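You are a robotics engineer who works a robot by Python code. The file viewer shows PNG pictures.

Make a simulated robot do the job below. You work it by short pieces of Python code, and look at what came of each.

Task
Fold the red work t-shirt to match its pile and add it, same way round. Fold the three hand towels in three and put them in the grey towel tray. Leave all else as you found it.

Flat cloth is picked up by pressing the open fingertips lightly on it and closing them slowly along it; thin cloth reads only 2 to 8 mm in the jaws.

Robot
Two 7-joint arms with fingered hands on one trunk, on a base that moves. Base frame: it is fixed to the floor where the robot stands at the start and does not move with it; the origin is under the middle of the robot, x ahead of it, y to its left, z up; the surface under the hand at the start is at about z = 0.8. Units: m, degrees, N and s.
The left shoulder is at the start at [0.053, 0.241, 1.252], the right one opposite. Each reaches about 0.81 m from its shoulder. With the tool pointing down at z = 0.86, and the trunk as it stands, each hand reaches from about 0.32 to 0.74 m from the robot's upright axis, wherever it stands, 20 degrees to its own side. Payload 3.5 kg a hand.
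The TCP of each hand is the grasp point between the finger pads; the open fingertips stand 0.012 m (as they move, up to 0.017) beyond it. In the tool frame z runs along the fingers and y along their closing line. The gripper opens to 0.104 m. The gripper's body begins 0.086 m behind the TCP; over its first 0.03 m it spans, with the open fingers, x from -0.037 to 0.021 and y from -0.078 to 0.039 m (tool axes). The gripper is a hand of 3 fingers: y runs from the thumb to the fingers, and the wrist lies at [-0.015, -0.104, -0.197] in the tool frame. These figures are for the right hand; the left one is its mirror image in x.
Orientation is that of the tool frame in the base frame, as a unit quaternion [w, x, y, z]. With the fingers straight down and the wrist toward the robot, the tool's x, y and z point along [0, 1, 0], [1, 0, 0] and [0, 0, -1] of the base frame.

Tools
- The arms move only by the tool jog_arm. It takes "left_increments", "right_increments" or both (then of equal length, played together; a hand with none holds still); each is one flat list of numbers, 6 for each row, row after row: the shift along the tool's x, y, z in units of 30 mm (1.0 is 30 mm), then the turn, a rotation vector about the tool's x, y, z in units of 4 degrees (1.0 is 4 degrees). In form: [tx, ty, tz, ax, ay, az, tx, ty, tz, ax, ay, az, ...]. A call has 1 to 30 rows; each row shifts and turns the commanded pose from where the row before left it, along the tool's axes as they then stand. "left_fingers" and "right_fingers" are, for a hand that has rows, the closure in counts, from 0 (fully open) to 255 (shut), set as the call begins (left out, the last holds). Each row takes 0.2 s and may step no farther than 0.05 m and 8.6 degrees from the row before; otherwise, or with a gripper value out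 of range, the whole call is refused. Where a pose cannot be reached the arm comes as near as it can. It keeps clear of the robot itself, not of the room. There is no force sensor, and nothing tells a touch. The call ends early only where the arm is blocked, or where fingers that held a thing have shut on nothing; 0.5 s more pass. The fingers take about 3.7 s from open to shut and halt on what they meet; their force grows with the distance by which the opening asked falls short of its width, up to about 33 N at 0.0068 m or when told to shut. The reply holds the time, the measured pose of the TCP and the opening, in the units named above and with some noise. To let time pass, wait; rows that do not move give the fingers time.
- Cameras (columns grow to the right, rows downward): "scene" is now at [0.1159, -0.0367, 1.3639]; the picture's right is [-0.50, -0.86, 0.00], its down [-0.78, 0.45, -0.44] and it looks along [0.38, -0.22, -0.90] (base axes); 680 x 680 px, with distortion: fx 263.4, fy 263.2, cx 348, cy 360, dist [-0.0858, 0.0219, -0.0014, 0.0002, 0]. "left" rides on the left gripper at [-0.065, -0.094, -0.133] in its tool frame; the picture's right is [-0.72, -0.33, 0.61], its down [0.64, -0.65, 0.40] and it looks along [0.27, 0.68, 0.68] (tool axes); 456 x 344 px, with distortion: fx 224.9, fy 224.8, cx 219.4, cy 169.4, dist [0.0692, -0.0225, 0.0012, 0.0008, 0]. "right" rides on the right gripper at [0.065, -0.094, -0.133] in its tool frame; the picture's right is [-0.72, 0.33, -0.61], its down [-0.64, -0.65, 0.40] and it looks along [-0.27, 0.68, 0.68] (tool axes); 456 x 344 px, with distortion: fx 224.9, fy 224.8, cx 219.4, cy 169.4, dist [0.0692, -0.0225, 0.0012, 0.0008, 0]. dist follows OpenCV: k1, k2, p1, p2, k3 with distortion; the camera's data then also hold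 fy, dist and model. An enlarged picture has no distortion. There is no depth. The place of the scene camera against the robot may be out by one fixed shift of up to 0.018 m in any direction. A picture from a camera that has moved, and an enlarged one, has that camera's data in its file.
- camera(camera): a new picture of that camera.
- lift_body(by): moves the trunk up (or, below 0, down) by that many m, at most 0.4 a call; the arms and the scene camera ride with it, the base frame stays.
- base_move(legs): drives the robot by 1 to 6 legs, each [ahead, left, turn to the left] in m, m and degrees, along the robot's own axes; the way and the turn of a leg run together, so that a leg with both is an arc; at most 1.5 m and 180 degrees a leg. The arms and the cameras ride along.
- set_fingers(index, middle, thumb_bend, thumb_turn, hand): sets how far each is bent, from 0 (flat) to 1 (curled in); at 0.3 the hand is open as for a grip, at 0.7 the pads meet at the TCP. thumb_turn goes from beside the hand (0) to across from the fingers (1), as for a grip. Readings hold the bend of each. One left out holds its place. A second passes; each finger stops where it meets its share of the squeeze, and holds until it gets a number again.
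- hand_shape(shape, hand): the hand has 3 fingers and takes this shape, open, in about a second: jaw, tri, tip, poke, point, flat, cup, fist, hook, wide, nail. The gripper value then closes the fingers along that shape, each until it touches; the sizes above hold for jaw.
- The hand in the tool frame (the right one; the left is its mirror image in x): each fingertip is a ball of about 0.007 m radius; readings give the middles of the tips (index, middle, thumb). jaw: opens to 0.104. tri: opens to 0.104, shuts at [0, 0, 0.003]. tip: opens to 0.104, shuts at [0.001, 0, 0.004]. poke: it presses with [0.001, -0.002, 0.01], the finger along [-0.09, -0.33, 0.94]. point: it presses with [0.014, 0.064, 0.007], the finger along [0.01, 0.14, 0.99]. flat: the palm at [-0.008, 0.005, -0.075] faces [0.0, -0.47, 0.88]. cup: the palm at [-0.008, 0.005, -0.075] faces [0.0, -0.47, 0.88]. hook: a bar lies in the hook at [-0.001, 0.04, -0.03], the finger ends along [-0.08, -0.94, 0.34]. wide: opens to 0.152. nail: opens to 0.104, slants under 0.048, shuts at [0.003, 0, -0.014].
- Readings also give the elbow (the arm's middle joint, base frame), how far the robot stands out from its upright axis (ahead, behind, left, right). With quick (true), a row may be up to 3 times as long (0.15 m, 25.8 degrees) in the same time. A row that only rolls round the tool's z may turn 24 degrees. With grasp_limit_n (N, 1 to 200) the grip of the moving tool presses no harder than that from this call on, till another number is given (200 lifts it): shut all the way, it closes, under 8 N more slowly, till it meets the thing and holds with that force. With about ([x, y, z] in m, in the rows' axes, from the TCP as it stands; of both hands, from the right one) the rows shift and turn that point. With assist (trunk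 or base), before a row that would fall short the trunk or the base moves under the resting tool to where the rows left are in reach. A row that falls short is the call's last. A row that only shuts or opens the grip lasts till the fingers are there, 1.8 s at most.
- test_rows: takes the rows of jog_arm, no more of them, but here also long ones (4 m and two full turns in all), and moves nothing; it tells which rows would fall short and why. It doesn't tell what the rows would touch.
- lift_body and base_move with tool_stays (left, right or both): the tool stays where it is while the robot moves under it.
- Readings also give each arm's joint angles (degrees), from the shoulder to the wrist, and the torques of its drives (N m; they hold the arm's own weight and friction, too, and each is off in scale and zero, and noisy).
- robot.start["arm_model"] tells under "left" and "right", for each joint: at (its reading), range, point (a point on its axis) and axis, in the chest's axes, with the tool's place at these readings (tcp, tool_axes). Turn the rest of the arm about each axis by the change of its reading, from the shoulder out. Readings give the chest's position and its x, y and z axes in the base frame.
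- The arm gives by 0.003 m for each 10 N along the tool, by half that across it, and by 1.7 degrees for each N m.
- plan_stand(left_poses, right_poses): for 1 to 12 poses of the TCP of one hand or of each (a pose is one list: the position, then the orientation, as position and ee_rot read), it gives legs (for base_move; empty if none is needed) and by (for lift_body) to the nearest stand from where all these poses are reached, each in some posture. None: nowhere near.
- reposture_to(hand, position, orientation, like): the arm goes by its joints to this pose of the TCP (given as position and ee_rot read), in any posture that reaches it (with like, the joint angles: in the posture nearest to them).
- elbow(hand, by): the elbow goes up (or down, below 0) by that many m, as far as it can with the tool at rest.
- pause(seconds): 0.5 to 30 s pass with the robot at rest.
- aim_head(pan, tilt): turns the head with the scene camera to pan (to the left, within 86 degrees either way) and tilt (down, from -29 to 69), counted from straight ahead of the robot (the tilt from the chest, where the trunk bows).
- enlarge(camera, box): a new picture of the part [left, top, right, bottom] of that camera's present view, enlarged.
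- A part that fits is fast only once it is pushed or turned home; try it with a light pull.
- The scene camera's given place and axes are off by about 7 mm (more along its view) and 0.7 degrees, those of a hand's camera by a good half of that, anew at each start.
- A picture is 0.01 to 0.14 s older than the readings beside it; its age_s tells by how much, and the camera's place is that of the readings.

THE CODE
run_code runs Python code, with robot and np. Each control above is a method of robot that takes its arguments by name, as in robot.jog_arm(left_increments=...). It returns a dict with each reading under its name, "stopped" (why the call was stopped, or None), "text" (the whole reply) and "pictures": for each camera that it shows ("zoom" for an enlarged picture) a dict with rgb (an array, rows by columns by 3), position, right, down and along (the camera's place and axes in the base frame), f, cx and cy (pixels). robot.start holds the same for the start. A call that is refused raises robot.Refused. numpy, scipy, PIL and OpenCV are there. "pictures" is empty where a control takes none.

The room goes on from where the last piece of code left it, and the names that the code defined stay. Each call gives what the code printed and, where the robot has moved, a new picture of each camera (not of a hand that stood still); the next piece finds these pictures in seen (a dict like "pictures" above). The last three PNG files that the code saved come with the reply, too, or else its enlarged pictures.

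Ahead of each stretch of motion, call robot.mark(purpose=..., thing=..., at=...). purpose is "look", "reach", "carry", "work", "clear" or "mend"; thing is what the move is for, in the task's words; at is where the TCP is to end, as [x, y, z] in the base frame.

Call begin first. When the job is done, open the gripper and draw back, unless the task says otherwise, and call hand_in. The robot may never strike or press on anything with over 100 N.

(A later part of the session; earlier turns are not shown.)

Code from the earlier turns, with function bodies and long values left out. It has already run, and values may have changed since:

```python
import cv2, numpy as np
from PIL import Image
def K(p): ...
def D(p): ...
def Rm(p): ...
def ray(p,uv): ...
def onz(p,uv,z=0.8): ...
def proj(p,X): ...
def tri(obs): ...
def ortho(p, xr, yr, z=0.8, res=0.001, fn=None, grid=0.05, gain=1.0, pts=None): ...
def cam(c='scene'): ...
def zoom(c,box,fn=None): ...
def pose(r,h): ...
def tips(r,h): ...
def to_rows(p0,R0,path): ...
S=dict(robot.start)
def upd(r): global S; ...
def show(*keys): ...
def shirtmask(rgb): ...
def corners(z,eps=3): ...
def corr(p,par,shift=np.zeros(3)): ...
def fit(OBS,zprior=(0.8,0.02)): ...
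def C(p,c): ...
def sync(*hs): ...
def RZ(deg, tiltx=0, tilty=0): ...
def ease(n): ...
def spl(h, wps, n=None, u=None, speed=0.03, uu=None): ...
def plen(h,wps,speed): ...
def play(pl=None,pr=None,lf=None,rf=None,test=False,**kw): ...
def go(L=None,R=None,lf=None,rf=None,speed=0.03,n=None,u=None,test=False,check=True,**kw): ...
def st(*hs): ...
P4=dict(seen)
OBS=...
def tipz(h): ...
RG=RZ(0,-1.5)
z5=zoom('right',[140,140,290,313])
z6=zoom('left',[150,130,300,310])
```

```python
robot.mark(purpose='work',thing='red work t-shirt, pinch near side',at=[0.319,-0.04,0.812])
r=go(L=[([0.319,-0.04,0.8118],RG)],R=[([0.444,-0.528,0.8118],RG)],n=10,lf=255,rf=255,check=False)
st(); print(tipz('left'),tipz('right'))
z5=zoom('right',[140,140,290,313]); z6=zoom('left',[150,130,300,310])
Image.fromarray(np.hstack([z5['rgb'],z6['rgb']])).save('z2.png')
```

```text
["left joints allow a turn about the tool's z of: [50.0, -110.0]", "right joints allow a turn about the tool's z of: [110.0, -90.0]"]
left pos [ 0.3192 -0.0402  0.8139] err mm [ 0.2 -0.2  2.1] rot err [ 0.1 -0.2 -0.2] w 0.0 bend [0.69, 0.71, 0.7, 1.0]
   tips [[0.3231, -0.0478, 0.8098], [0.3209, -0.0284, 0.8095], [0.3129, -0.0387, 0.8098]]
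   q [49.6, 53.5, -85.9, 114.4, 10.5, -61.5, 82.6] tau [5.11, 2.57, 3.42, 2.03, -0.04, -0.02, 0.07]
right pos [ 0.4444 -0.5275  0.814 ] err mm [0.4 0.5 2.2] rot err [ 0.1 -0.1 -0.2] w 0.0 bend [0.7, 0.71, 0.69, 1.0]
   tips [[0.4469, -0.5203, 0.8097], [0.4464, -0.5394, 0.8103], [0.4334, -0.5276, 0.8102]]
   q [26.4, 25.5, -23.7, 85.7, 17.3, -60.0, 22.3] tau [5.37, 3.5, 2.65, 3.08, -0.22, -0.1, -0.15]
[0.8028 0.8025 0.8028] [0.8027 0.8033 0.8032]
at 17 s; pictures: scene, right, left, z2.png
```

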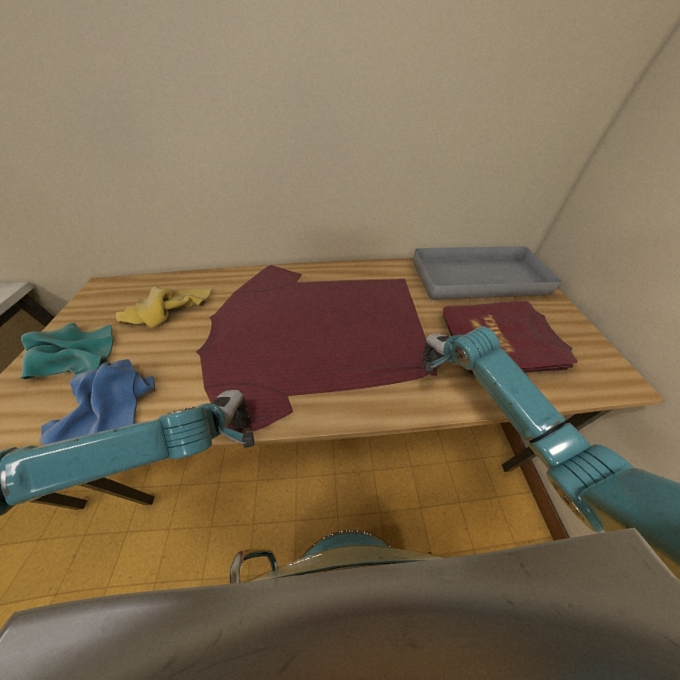

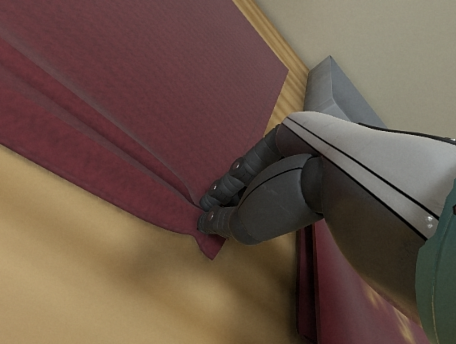

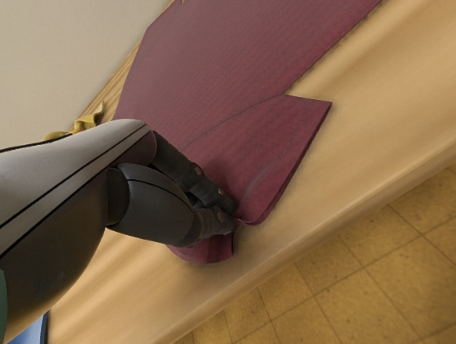

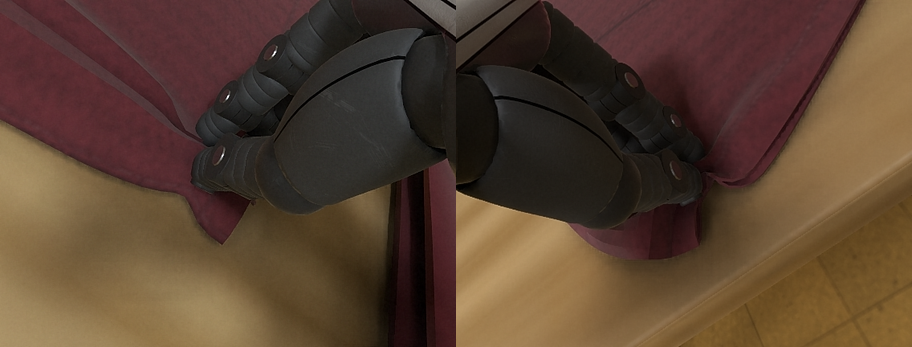

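```python
robot.mark(purpose='work',thing='red work t-shirt, draw it nearer by its near side',at=[0.27,-0.04,0.86])
r=go(L=[[0.312,-0.04,0.835],[0.275,-0.04,0.865]],R=[[0.437,-0.528,0.832],[0.392,-0.528,0.855]],n=6)
st()
def top(xr=(0.15,1.1),yr=(-0.75,0.35),res=0.001,z=0.804,fn='o1.png',p=None,c='scene',**k):
    p=p or cam(c); return ortho(C(p,c),xr,yr,res=res,fn=fn,gain=1.4,z=z,**k)
za=zoom('scene',[185,250,455,470],'z1.png')
top(p=za)
```

```text
TEST: every row is in reach
["left joints allow a turn about the tool's z of: [50.0, -90.0]", "right joints allow a turn about the tool's z of: [180.0, -160.0]"]
left pos [ 0.2753 -0.0402  0.8648] err mm [ 0.3 -0.2 -0.2] rot err [ 0.1 -0.2 -0.2] w 0.0 bend [0.7, 0.71, 0.7, 1.0]
   tips [[0.2775, -0.0463, 0.8609], [0.277, -0.0284, 0.8604], [0.2722, -0.0384, 0.8619]]
   q [49.3, 60.3, -84.1, 130.5, 11.3, -70.8, 83.5] tau [5.36, 3.13, 4.2, 2.84, -0.23, 0.08, 0.05]
right pos [ 0.3924 -0.5281  0.8551] err mm [ 0.4 -0.1  0.1] rot err [ 0.2 -0.2 -0.2] w 0.0 bend [0.7, 0.71, 0.69, 1.0]
   tips [[0.3949, -0.5209, 0.8508], [0.3944, -0.54, 0.8514], [0.3814, -0.5282, 0.8514]]
   q [18.3, 31.0, -20.4, 105.2, 17.7, -70.3, 26.7] tau [6.5, 3.16, 3.5, 4.48, -0.06, 0.53, -0.06]
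at 19 s; pictures: scene, right, left, z1.png, o1.png
```

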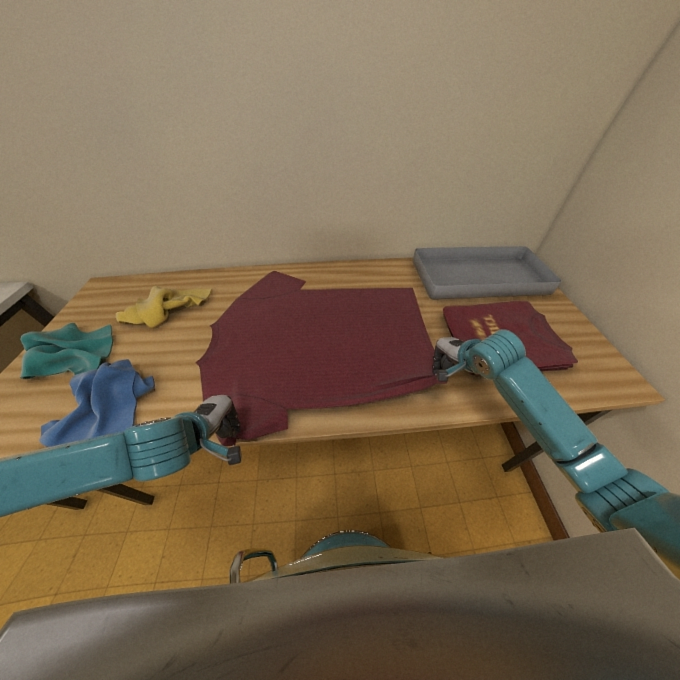

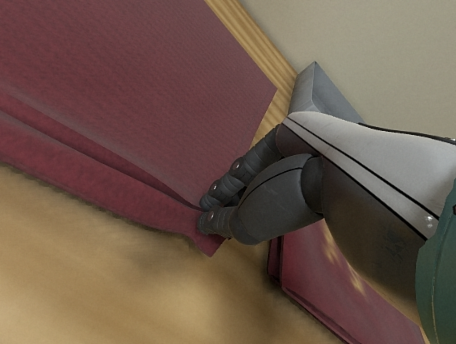

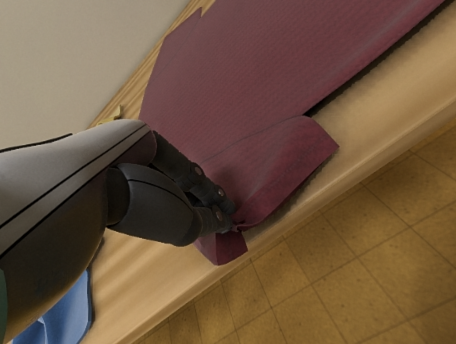

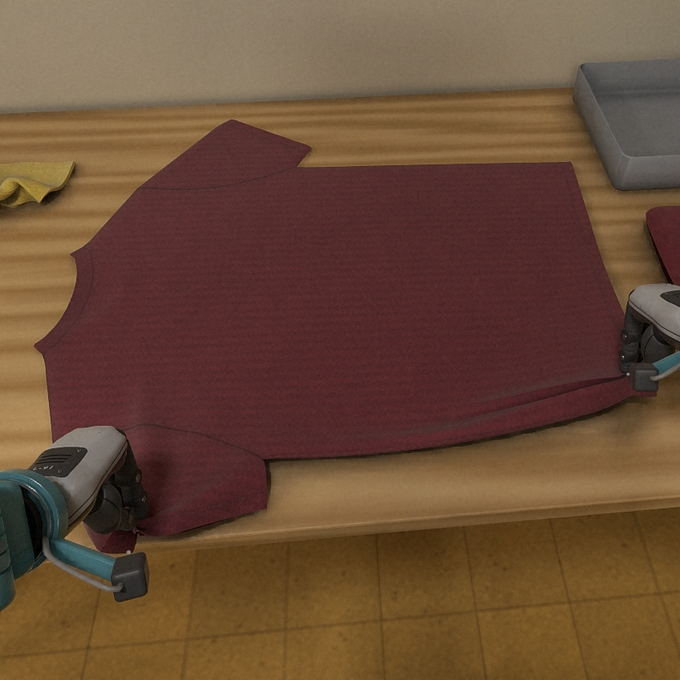

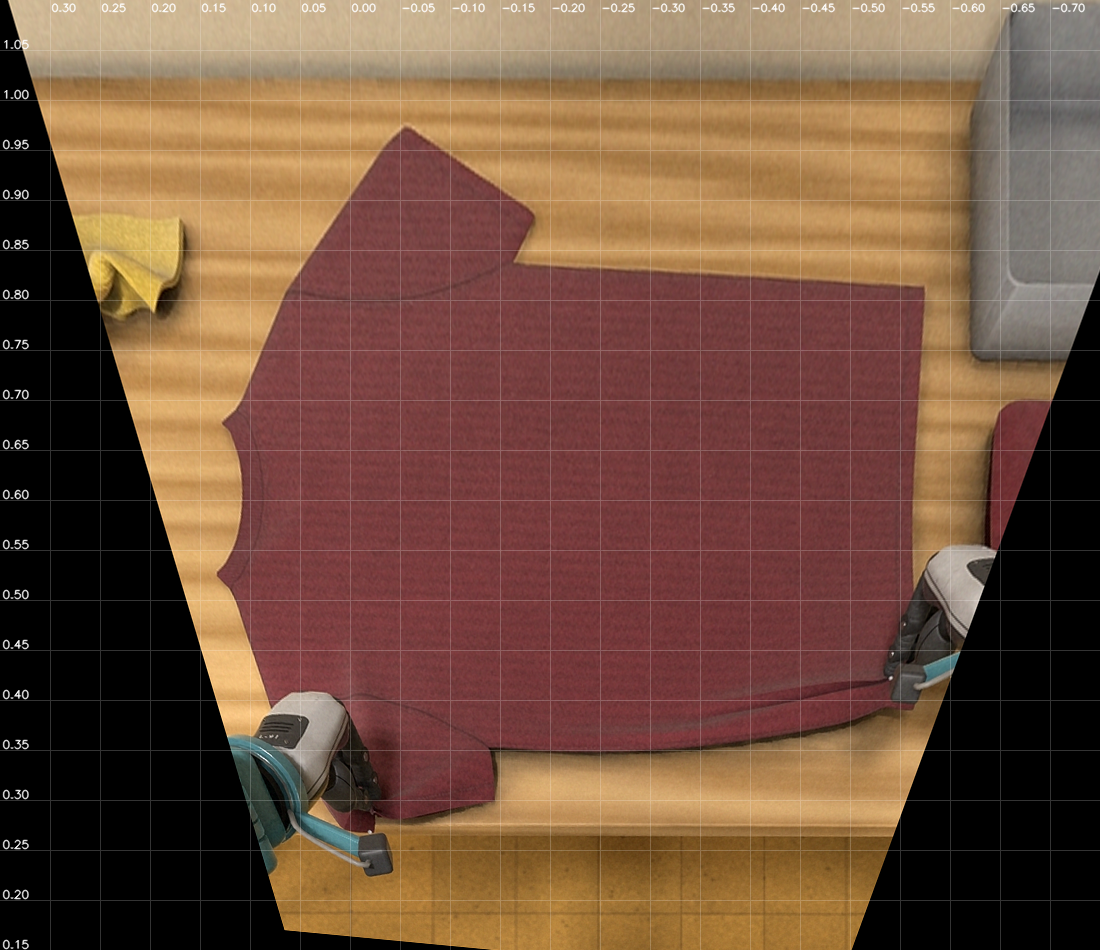

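```python
robot.mark(purpose='work',thing='red work t-shirt, draw it nearer by its near side',at=[0.165,-0.04,0.92])
ok=go(L=[[0.165,-0.04,0.925]],R=[[0.295,-0.528,0.875]],n=10,test=True)
if ok:
    r=go(L=[[0.165,-0.04,0.925]],R=[[0.295,-0.528,0.875]],n=10)
    st()
    za=zoom('scene',[160,260,480,520],'z1.png')
    top(p=za,xr=(0.1,1.0))
```

```text
TEST: left hand would fall short: row 6, 7, 8, 9, 10 (row 6: joint 4 at its end (1 is at the shoulder); short by 0.018 m and 0.0 degrees; the last pose is in reach with the trunk moved by 0.1 m; with assist the robot looks for a place from which the rows are in reach)
at 19 s; pictures: scene
```

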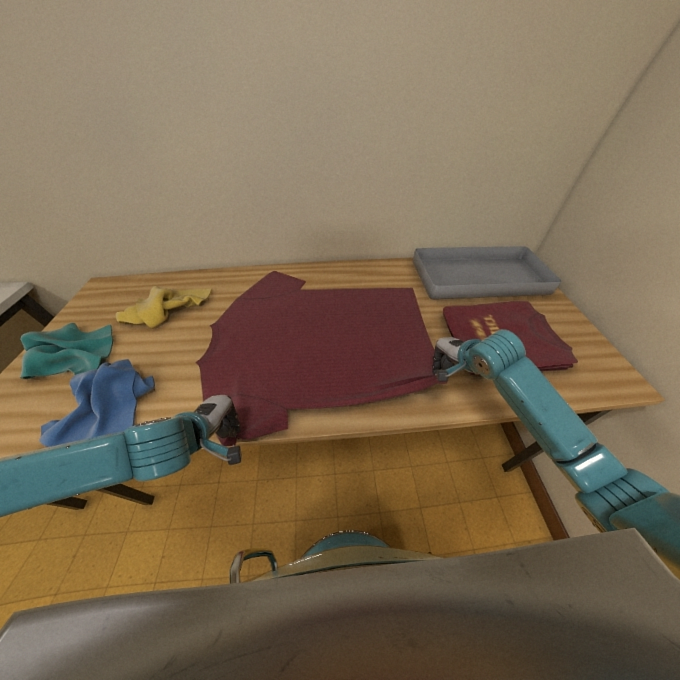

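```python
Lw=[([0.165,-0.04,0.92],RZ(0,25))]; Rw=[([0.295,-0.528,0.875],RZ(0,15))]
ok=go(L=Lw,R=Rw,n=10,test=True)
if ok:
    r=go(L=Lw,R=Rw,n=10)
    st()
    za=zoom('scene',[160,260,480,520],'z1.png')
    top(p=za,xr=(0.1,1.0))
```

```text
TEST: every row is in reach
TEST: every row is in reach
["left joints allow a turn about the tool's z of: [240.0, -90.0]", "right joints allow a turn about the tool's z of: [40.0, -210.0]"]
left pos [ 0.1656 -0.0399  0.92  ] err mm [0.6 0.1 0. ] rot err [ 0.2 -0.1  0.2] w 0.0 bend [0.7, 0.71, 0.7, 1.0]
   tips [[0.1657, -0.0456, 0.9155], [0.1664, -0.0281, 0.9152], [0.161, -0.0377, 0.9197]]
   q [58.4, 65.1, -79.6, 143.0, 50.8, -85.2, 77.4] tau [4.49, 3.27, 4.04, 2.34, 0.16, 0.08, 0.06]
right pos [ 0.295  -0.5277  0.8746] err mm [ 0.   0.3 -0.4] rot err [-0.   0.1 -0.2] w 0.0 bend [0.7, 0.71, 0.69, 1.0]
   tips [[0.2962, -0.5205, 0.8698], [0.2959, -0.5396, 0.8704], [0.2834, -0.5278, 0.8741]]
   q [14.3, 35.7, -17.6, 119.0, 28.5, -92.4, 30.0] tau [5.46, 3.84, 3.76, 3.84, -0.06, 0.23, -0.05]
at 22 s; pictures: scene, right, left, z1.png, o1.png
```

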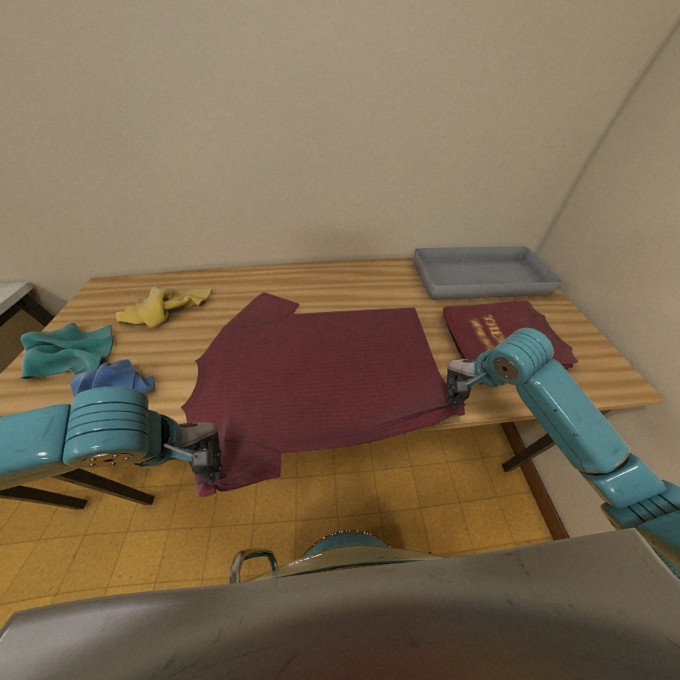

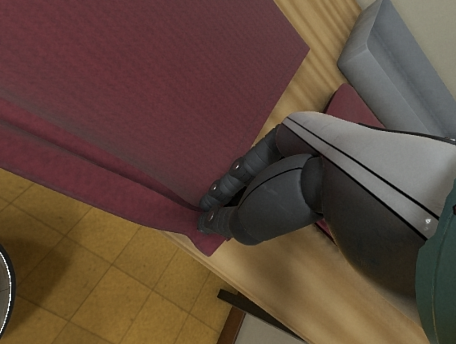

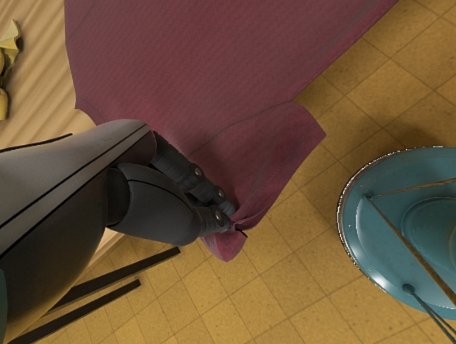

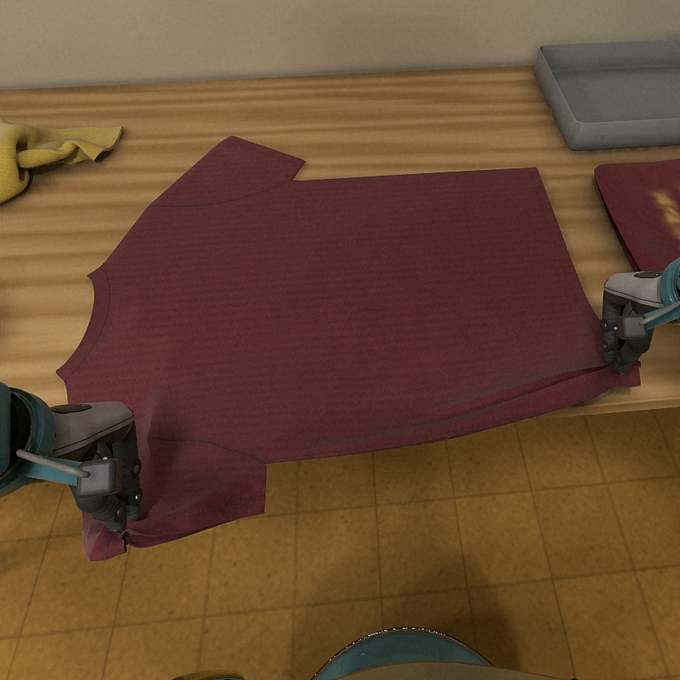

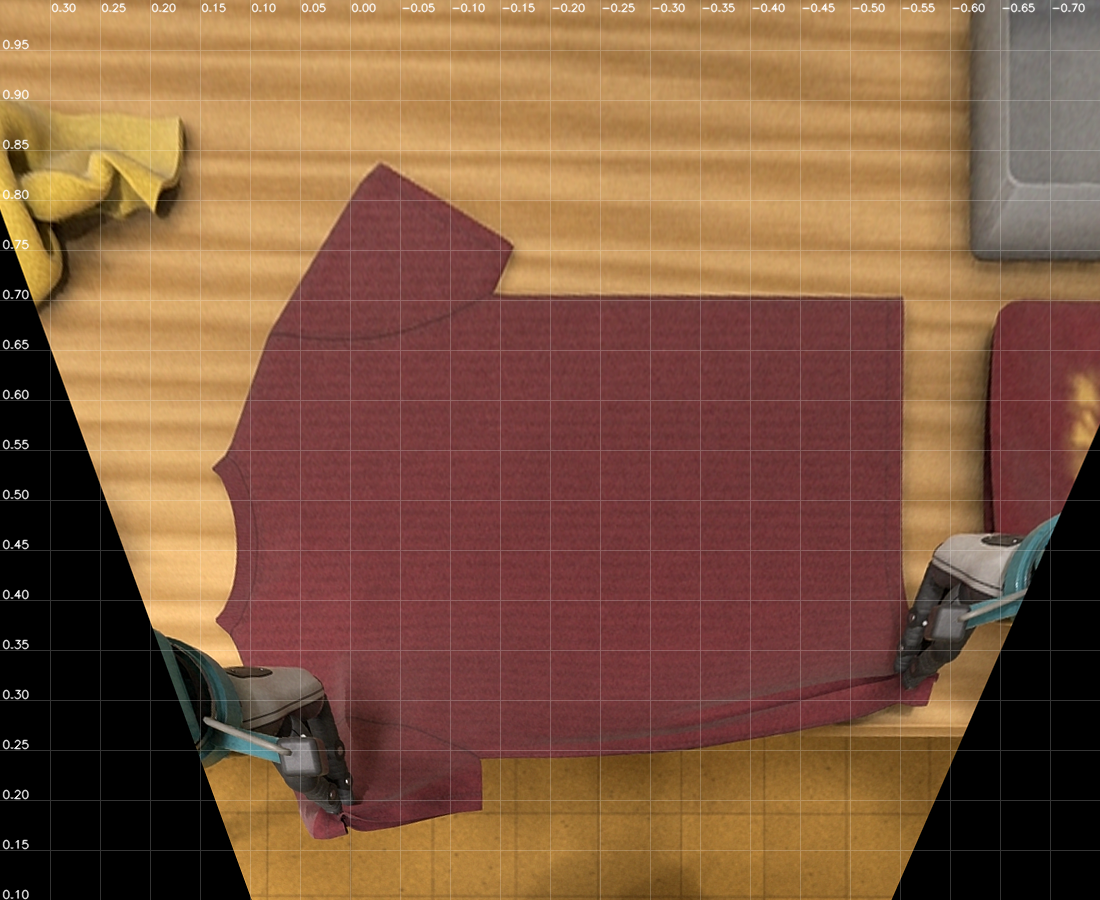

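```python
robot.mark(purpose='work',thing='red work t-shirt, fold near side over',at=[0.46,-0.04,0.885])
Lw=[([0.25,-0.04,0.955],RZ(0,25)),([0.34,-0.04,0.955],RZ(0,25)),([0.46,-0.04,0.885],RZ(0,25))]
Rw=[([0.32,-0.529,0.873],RZ(0,18)),([0.345,-0.53,0.866],RZ(0,22)),([0.368,-0.53,0.848],RZ(0,25))]
r=go(L=Lw,R=Rw,n=16,u=[0,0.28,0.55,1])
st()
za=zoom('scene',[160,260,480,520],'z1.png')
top(p=za,xr=(0.1,1.0))
```

```text
TEST: every row is in reach
["left joints allow a turn about the tool's z of: [50.0, -60.0]", "right joints allow a turn about the tool's z of: [100.0, -80.0]"]
left pos [ 0.46   -0.0398  0.8852] err mm [0.  0.2 0.2] rot err [-0.2  0.2  0. ] w 0.0 bend [0.7, 0.71, 0.7, 1.0]
   tips [[0.4589, -0.0454, 0.8811], [0.4607, -0.0261, 0.8801], [0.4554, -0.0376, 0.8849]]
   q [72.3, 28.6, -75.5, 62.4, 63.9, -73.2, 33.6] tau [10.6, 0.54, 4.42, 2.02, 0.01, 0.2, 0.1]
right pos [ 0.3684 -0.5298  0.8481] err mm [0.4 0.2 0.1] rot err [-0.1  0.1 -0.1] w 0.0 bend [0.7, 0.71, 0.69, 1.0]
   tips [[0.3688, -0.5226, 0.8432], [0.3685, -0.5417, 0.8438], [0.3569, -0.5299, 0.8496]]
   q [33.3, 27.4, -24.0, 89.2, 31.2, -93.3, 20.8] tau [8.79, 2.46, 3.15, 4.36, 0.05, 0.15, -0.08]
at 26 s; pictures: scene, right, left, z1.png, o1.png
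```

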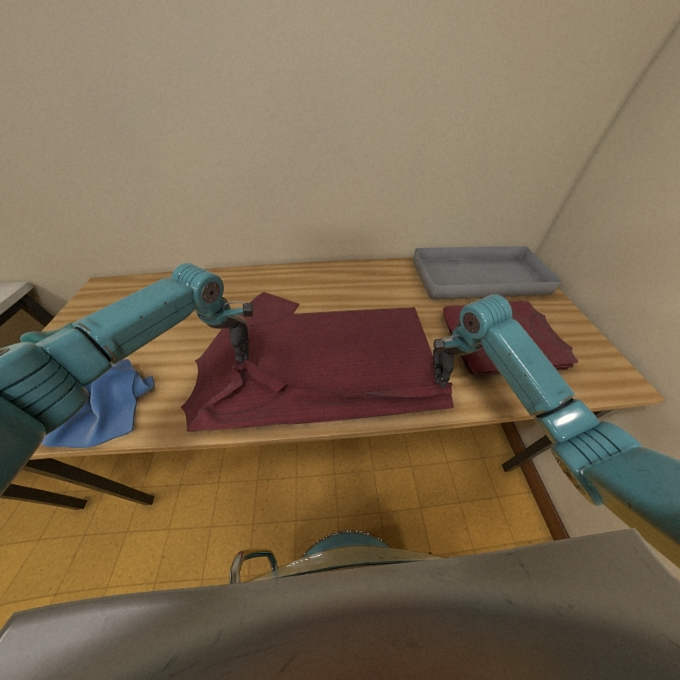

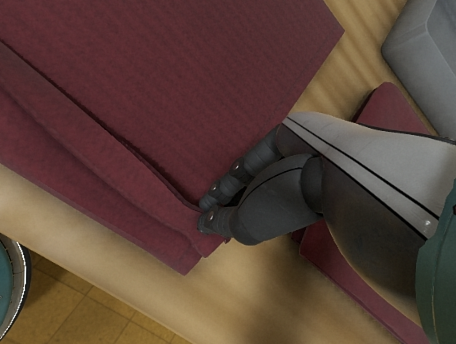

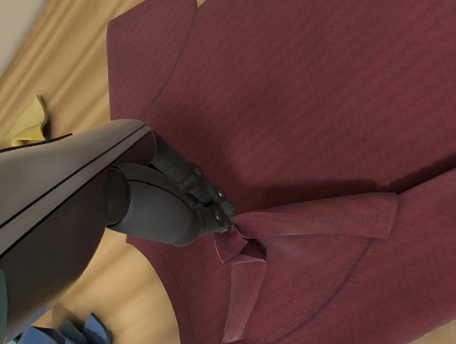

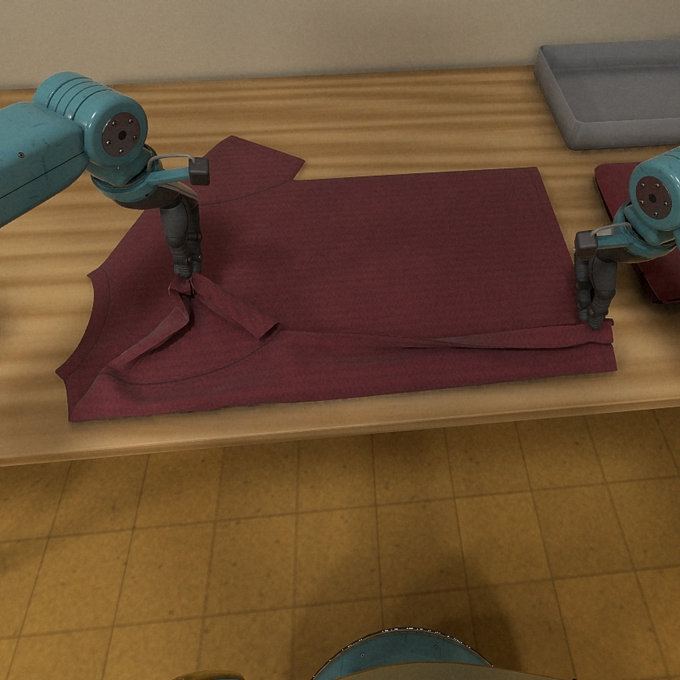

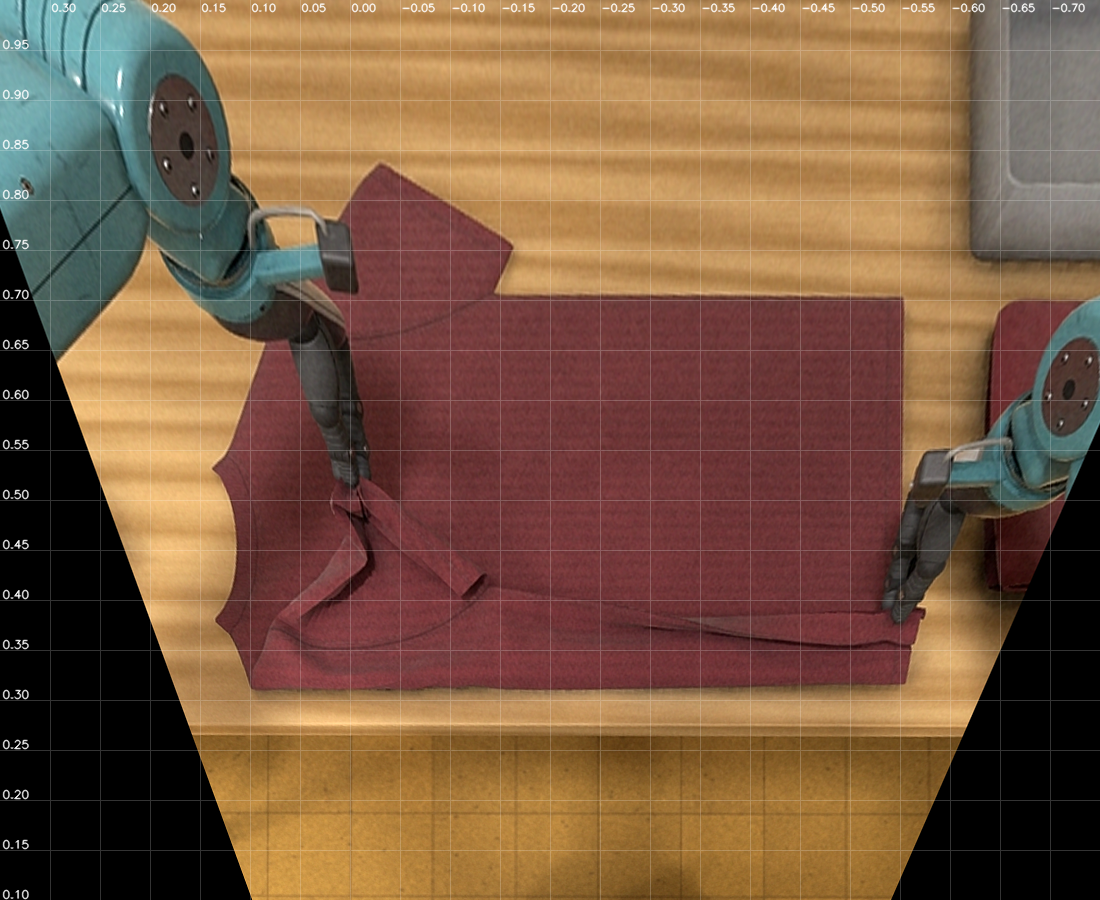

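```python
Lw=[([0.507,-0.04,0.828],RZ(0,10))]
Rw=[([0.388,-0.53,0.828],RZ(0,10))]
r=go(L=Lw,R=Rw,n=6)
za=zoom('scene',[160,260,480,520]); top(p=za,xr=(0.25,0.9),fn='o0.png')
robot.mark(purpose='clear',thing='red work t-shirt, let go of near flap',at=[0.53,-0.04,0.83])
r=go(L=[[0.522,-0.04,0.828]],R=[[0.403,-0.53,0.828]],n=6,lf=170,rf=170,check=False)
st()
za=zoom('scene',[160,260,480,520],'z1.png')
top(p=za,xr=(0.25,0.9))
```

```text
TEST: every row is in reach
["left joints allow a turn about the tool's z of: [40.0, -50.0]", "right joints allow a turn about the tool's z of: [120.0, -100.0]"]
["left joints allow a turn about the tool's z of: [30.0, -40.0]", "right joints allow a turn about the tool's z of: [110.0, -90.0]"]
left pos [ 0.5225 -0.0398  0.8283] err mm [0.5 0.2 0.3] rot err [-0.3  0.   0.1] w 0.0358 bend [0.57, 0.57, 0.56, 1.0]
   tips [[0.5454, -0.0457, 0.8202], [0.5471, -0.0294, 0.8198], [0.4962, -0.04, 0.8305]]
   q [67.1, 22.1, -75.3, 48.3, 53.5, -51.3, 32.2] tau [10.98, -0.18, 3.97, 2.23, -0.04, 0.35, 0.16]
right pos [ 0.4033 -0.5302  0.8282] err mm [ 0.3 -0.2  0.2] rot err [ 0.1 -0.1  0.2] w 0.0347 bend [0.57, 0.57, 0.57, 1.0]
   tips [[0.426, -0.5247, 0.8193], [0.426, -0.5407, 0.821], [0.3774, -0.5301, 0.8305]]
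   q [27.6, 27.6, -23.3, 91.2, 23.6, -76.3, 22.1] tau [8.0, 2.49, 3.52, 4.12, -0.01, 0.41, -0.07]
at 29 s; pictures: scene, right, left, o0.png, z1.png, o1.png
```

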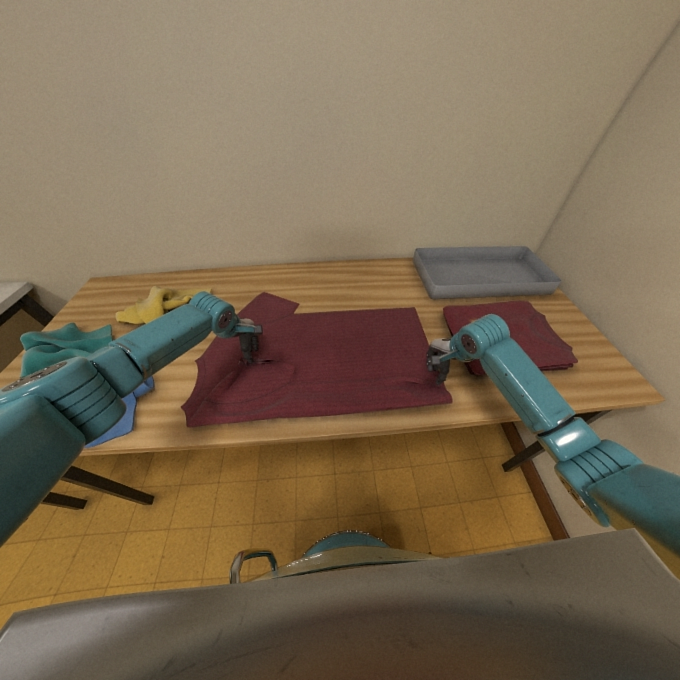

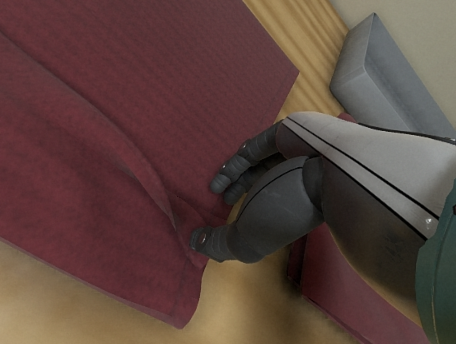

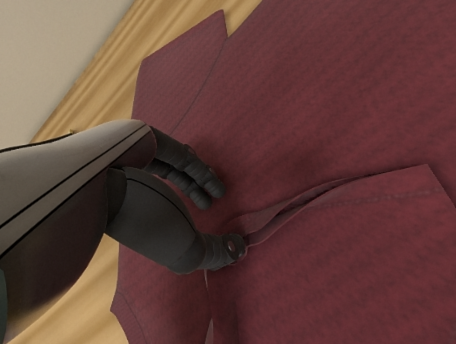

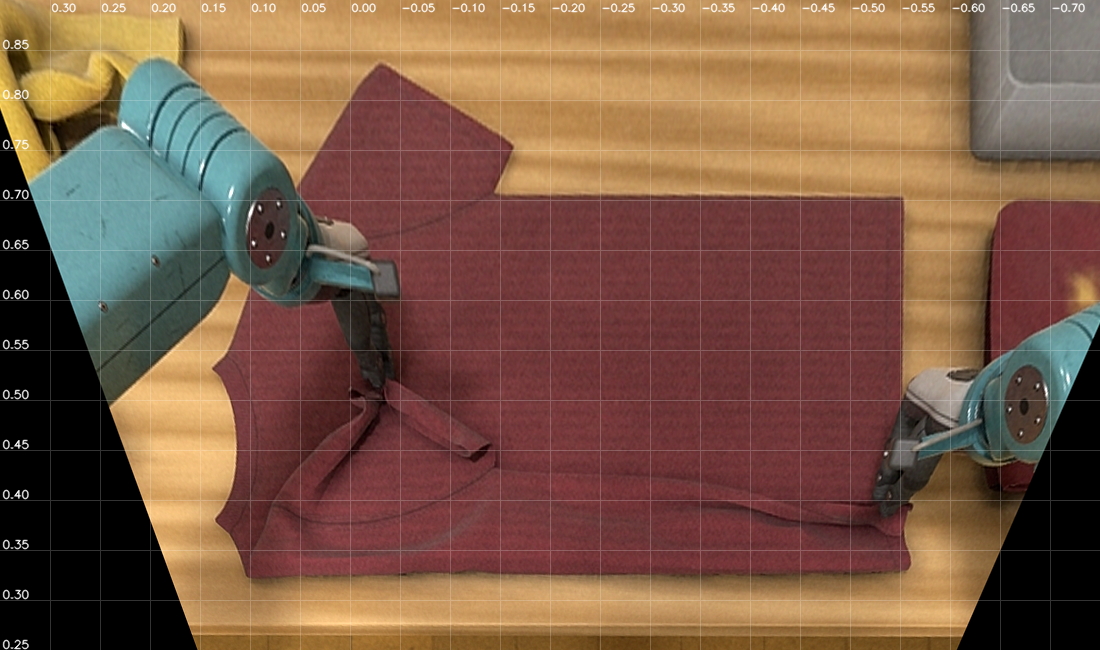

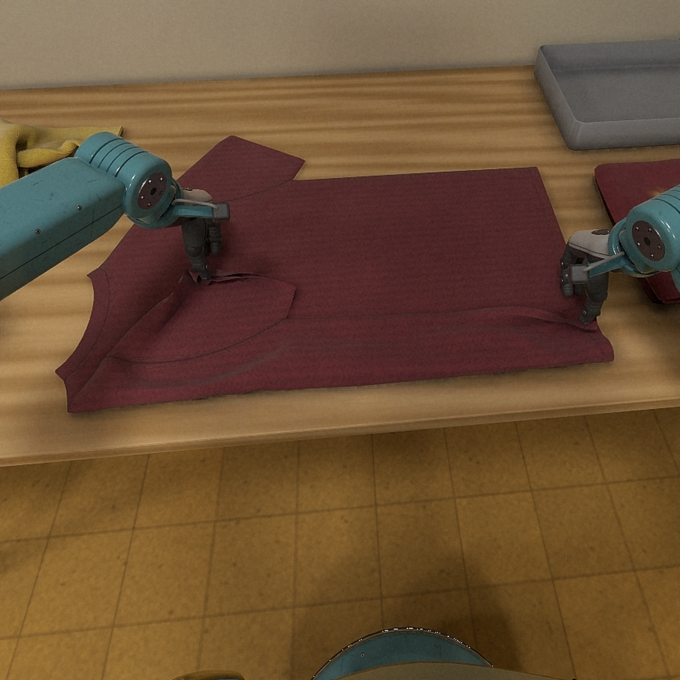

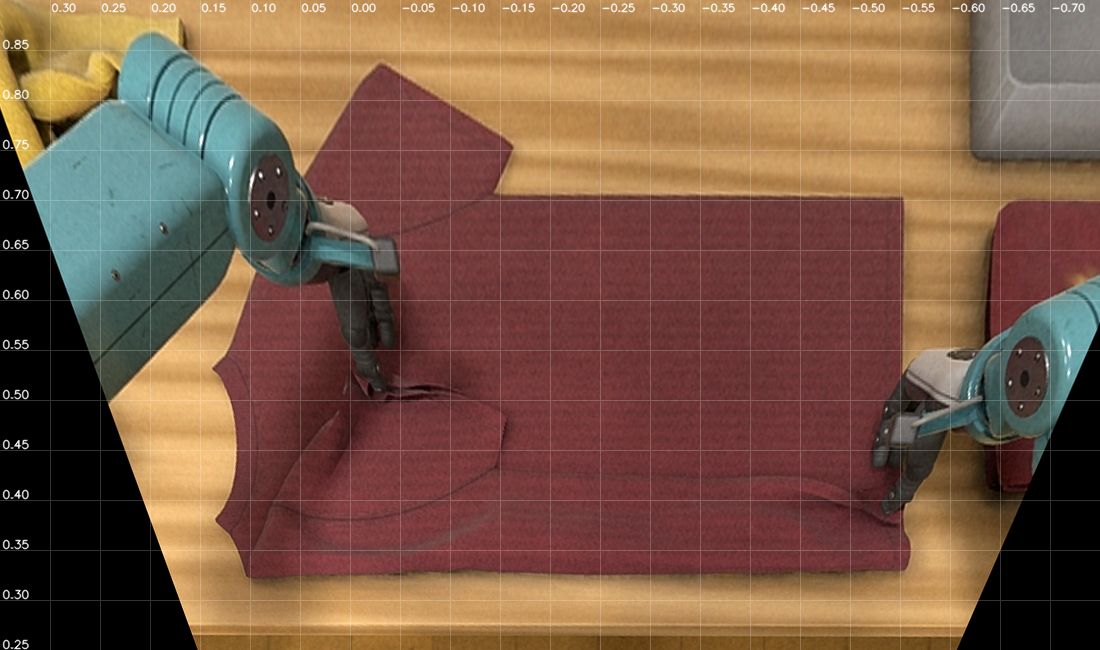

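```python
robot.mark(purpose='clear',thing='red work t-shirt, brush near flap flat and lift off',at=[0.58,-0.04,0.90])
r=go(L=[([0.565,-0.04,0.829],RZ(0,3)),([0.585,-0.035,0.85],RG),([0.59,-0.03,0.90],RG)],R=[([0.45,-0.53,0.829],RZ(0,3)),([0.48,-0.53,0.85],RG),([0.50,-0.528,0.90],RG)],n=9)
za=zoom('scene',[160,260,480,520],'z1.png')
top(p=za,xr=(0.25,0.9))
```

```text
TEST: every row is in reach
["left joints allow a turn about the tool's z of: [10.0, -40.0]", "right joints allow a turn about the tool's z of: [90.0, -70.0]"]
at 32 s; pictures: scene, right, left, z1.png, o1.png
```

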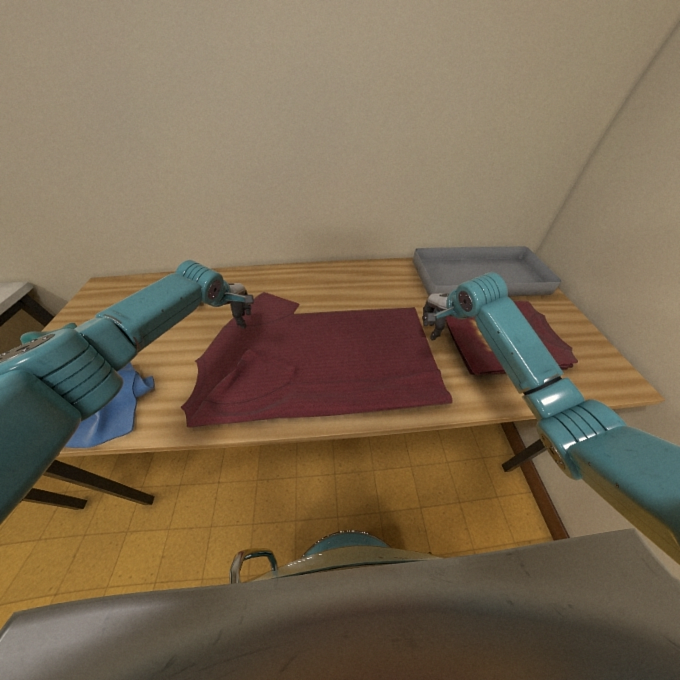

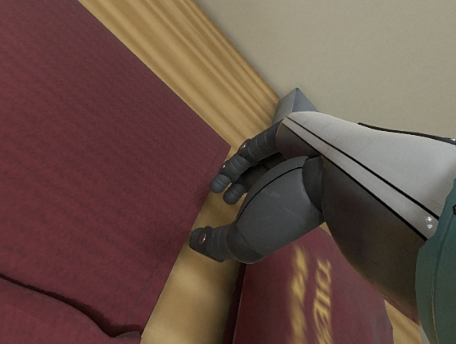

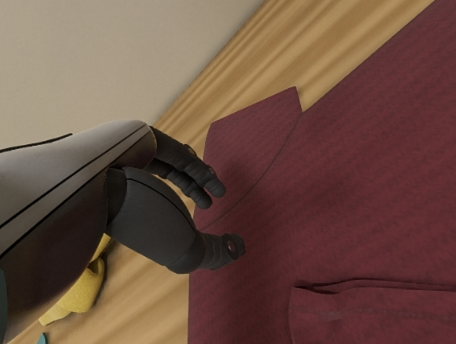

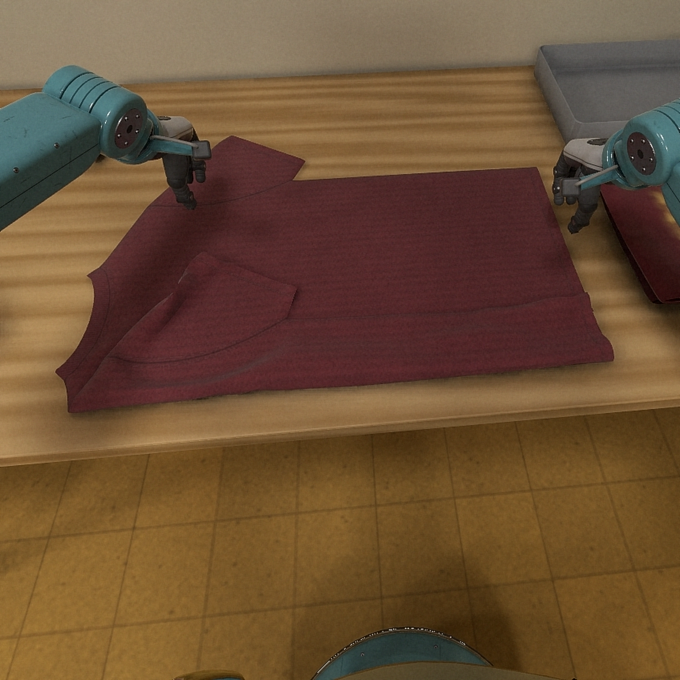

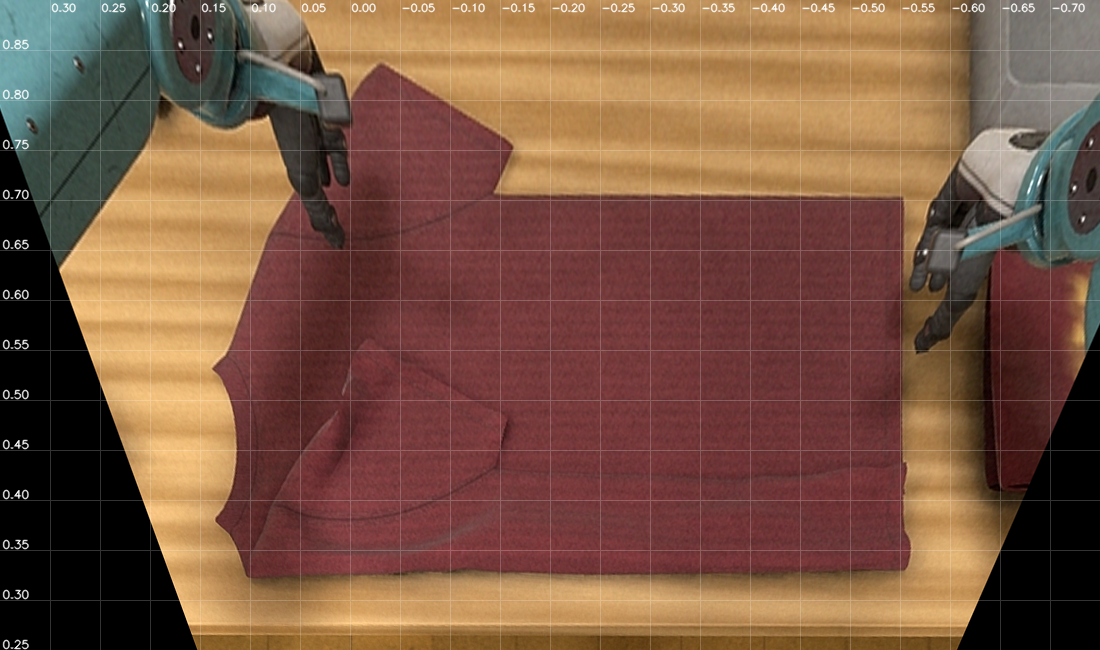

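```python
robot.mark(purpose='reach',thing='red work t-shirt, far sleeve and far hem corner',at=[0.78,-0.04,0.84])
r=upd(robot.lift_body(by=-0.14,tool_stays='both')); sync()
show('chest position','chest axes','stands out','trunk travel left (down, up)')
p=cam(); P5=p
zf=zoom('scene',[210,450,440,640],'z3.png')
for x in (0.70,0.72,0.73,0.74,0.75,0.76):
    b=S['robot x, y, heading'][0]
    print(x,end=' '); go(L=[([b+x,-0.04,0.812],RG)],n=5,test=True)
```

```text
time_s 34.5
left_position [0.5906, -0.0298, 0.9007]
left_ee_rot [0.01, 0.708, 0.706, 0.009]
left_grip_width 0.0358
right_position [0.5003, -0.5286, 0.9007]
right_ee_rot [0.009, 0.708, 0.706, 0.009]
right_grip_width 0.0347
robot x, y, heading [-0.1058, -0.262, 0.3]
chest position [-0.0345, -0.2619, 1.116]
chest axes [[0.9775, 0.0015, -0.2109], [-0.0015, 1.0, 0.0], [0.2109, 0.0003, 0.9775]]
stands out [0.76, 0.24, 0.46, 0.45]
trunk travel left (down, up) [-0.208, 0.546]
0.7 TEST: every row is in reach
0.72 TEST: every row is in reach
0.73 TEST: every row is in reach
0.74 TEST: every row is in reach
0.75 TEST: every row is in reach
0.76 TEST: every row is in reach
at 34 s; pictures: scene, z3.png
```

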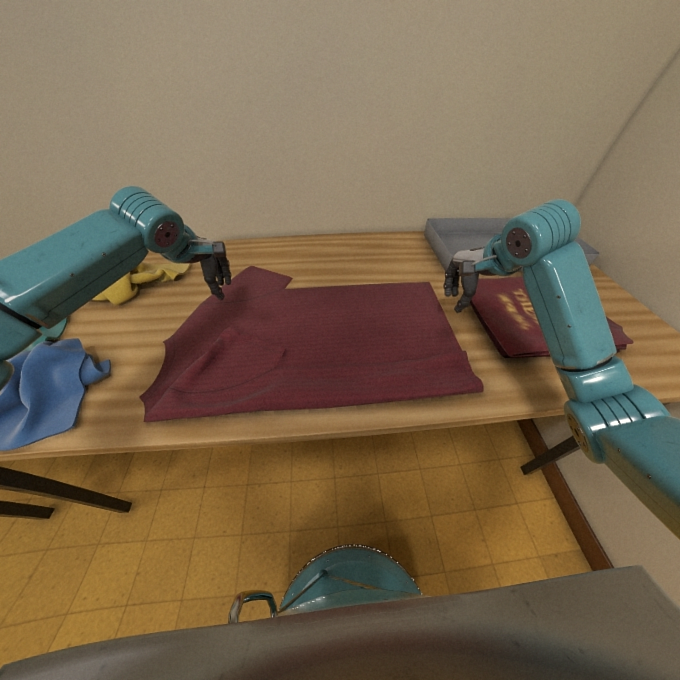

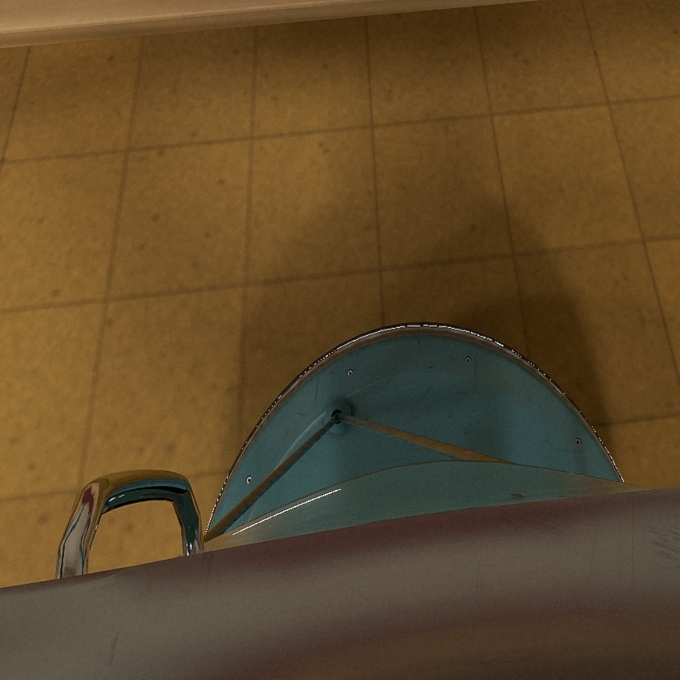

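```python
r=upd(robot.base_move(legs=[[0.14,0,0]])); sync(); print(r['text'][:200])
show('chest position')
pl=cam('left'); pr=cam('right')
a=top(p=pl,c='left',xr=(0.6,0.9),yr=(-0.25,0.15),res=0.0007,fn=None); b=top(p=pr,c='right',xr=(0.5,0.8),yr=(-0.7,-0.3),res=0.0007,fn=None)
Image.fromarray(np.hstack([a,b])).save('o2.png')
top(xr=(0.25,0.9))
```

```text
time_s: 36.0
left_position: [0.7254, -0.0287, 0.8998]
left_ee_rot: [0.01, 0.707, 0.707, 0.009]
left_grip_width: 0.0358
left_shape: jaw
left_bend: [0.57, 0.57, 0.56, 1.0]
left_fingertips: [[-0.0059, 0.
time_s 36.0
left_position [0.7254, -0.0287, 0.8998]
left_ee_rot [0.01, 0.707, 0.707, 0.009]
left_grip_width 0.0358
right_position [0.6359, -0.5272, 0.8997]
right_ee_rot [0.008, 0.708, 0.706, 0.008]
right_grip_width 0.0347
robot x, y, heading [0.0236, -0.2621, 0.4]
chest position [0.1008, -0.2616, 1.1159]
at 36 s; pictures: scene, right, left, o2.png, o1.png
```

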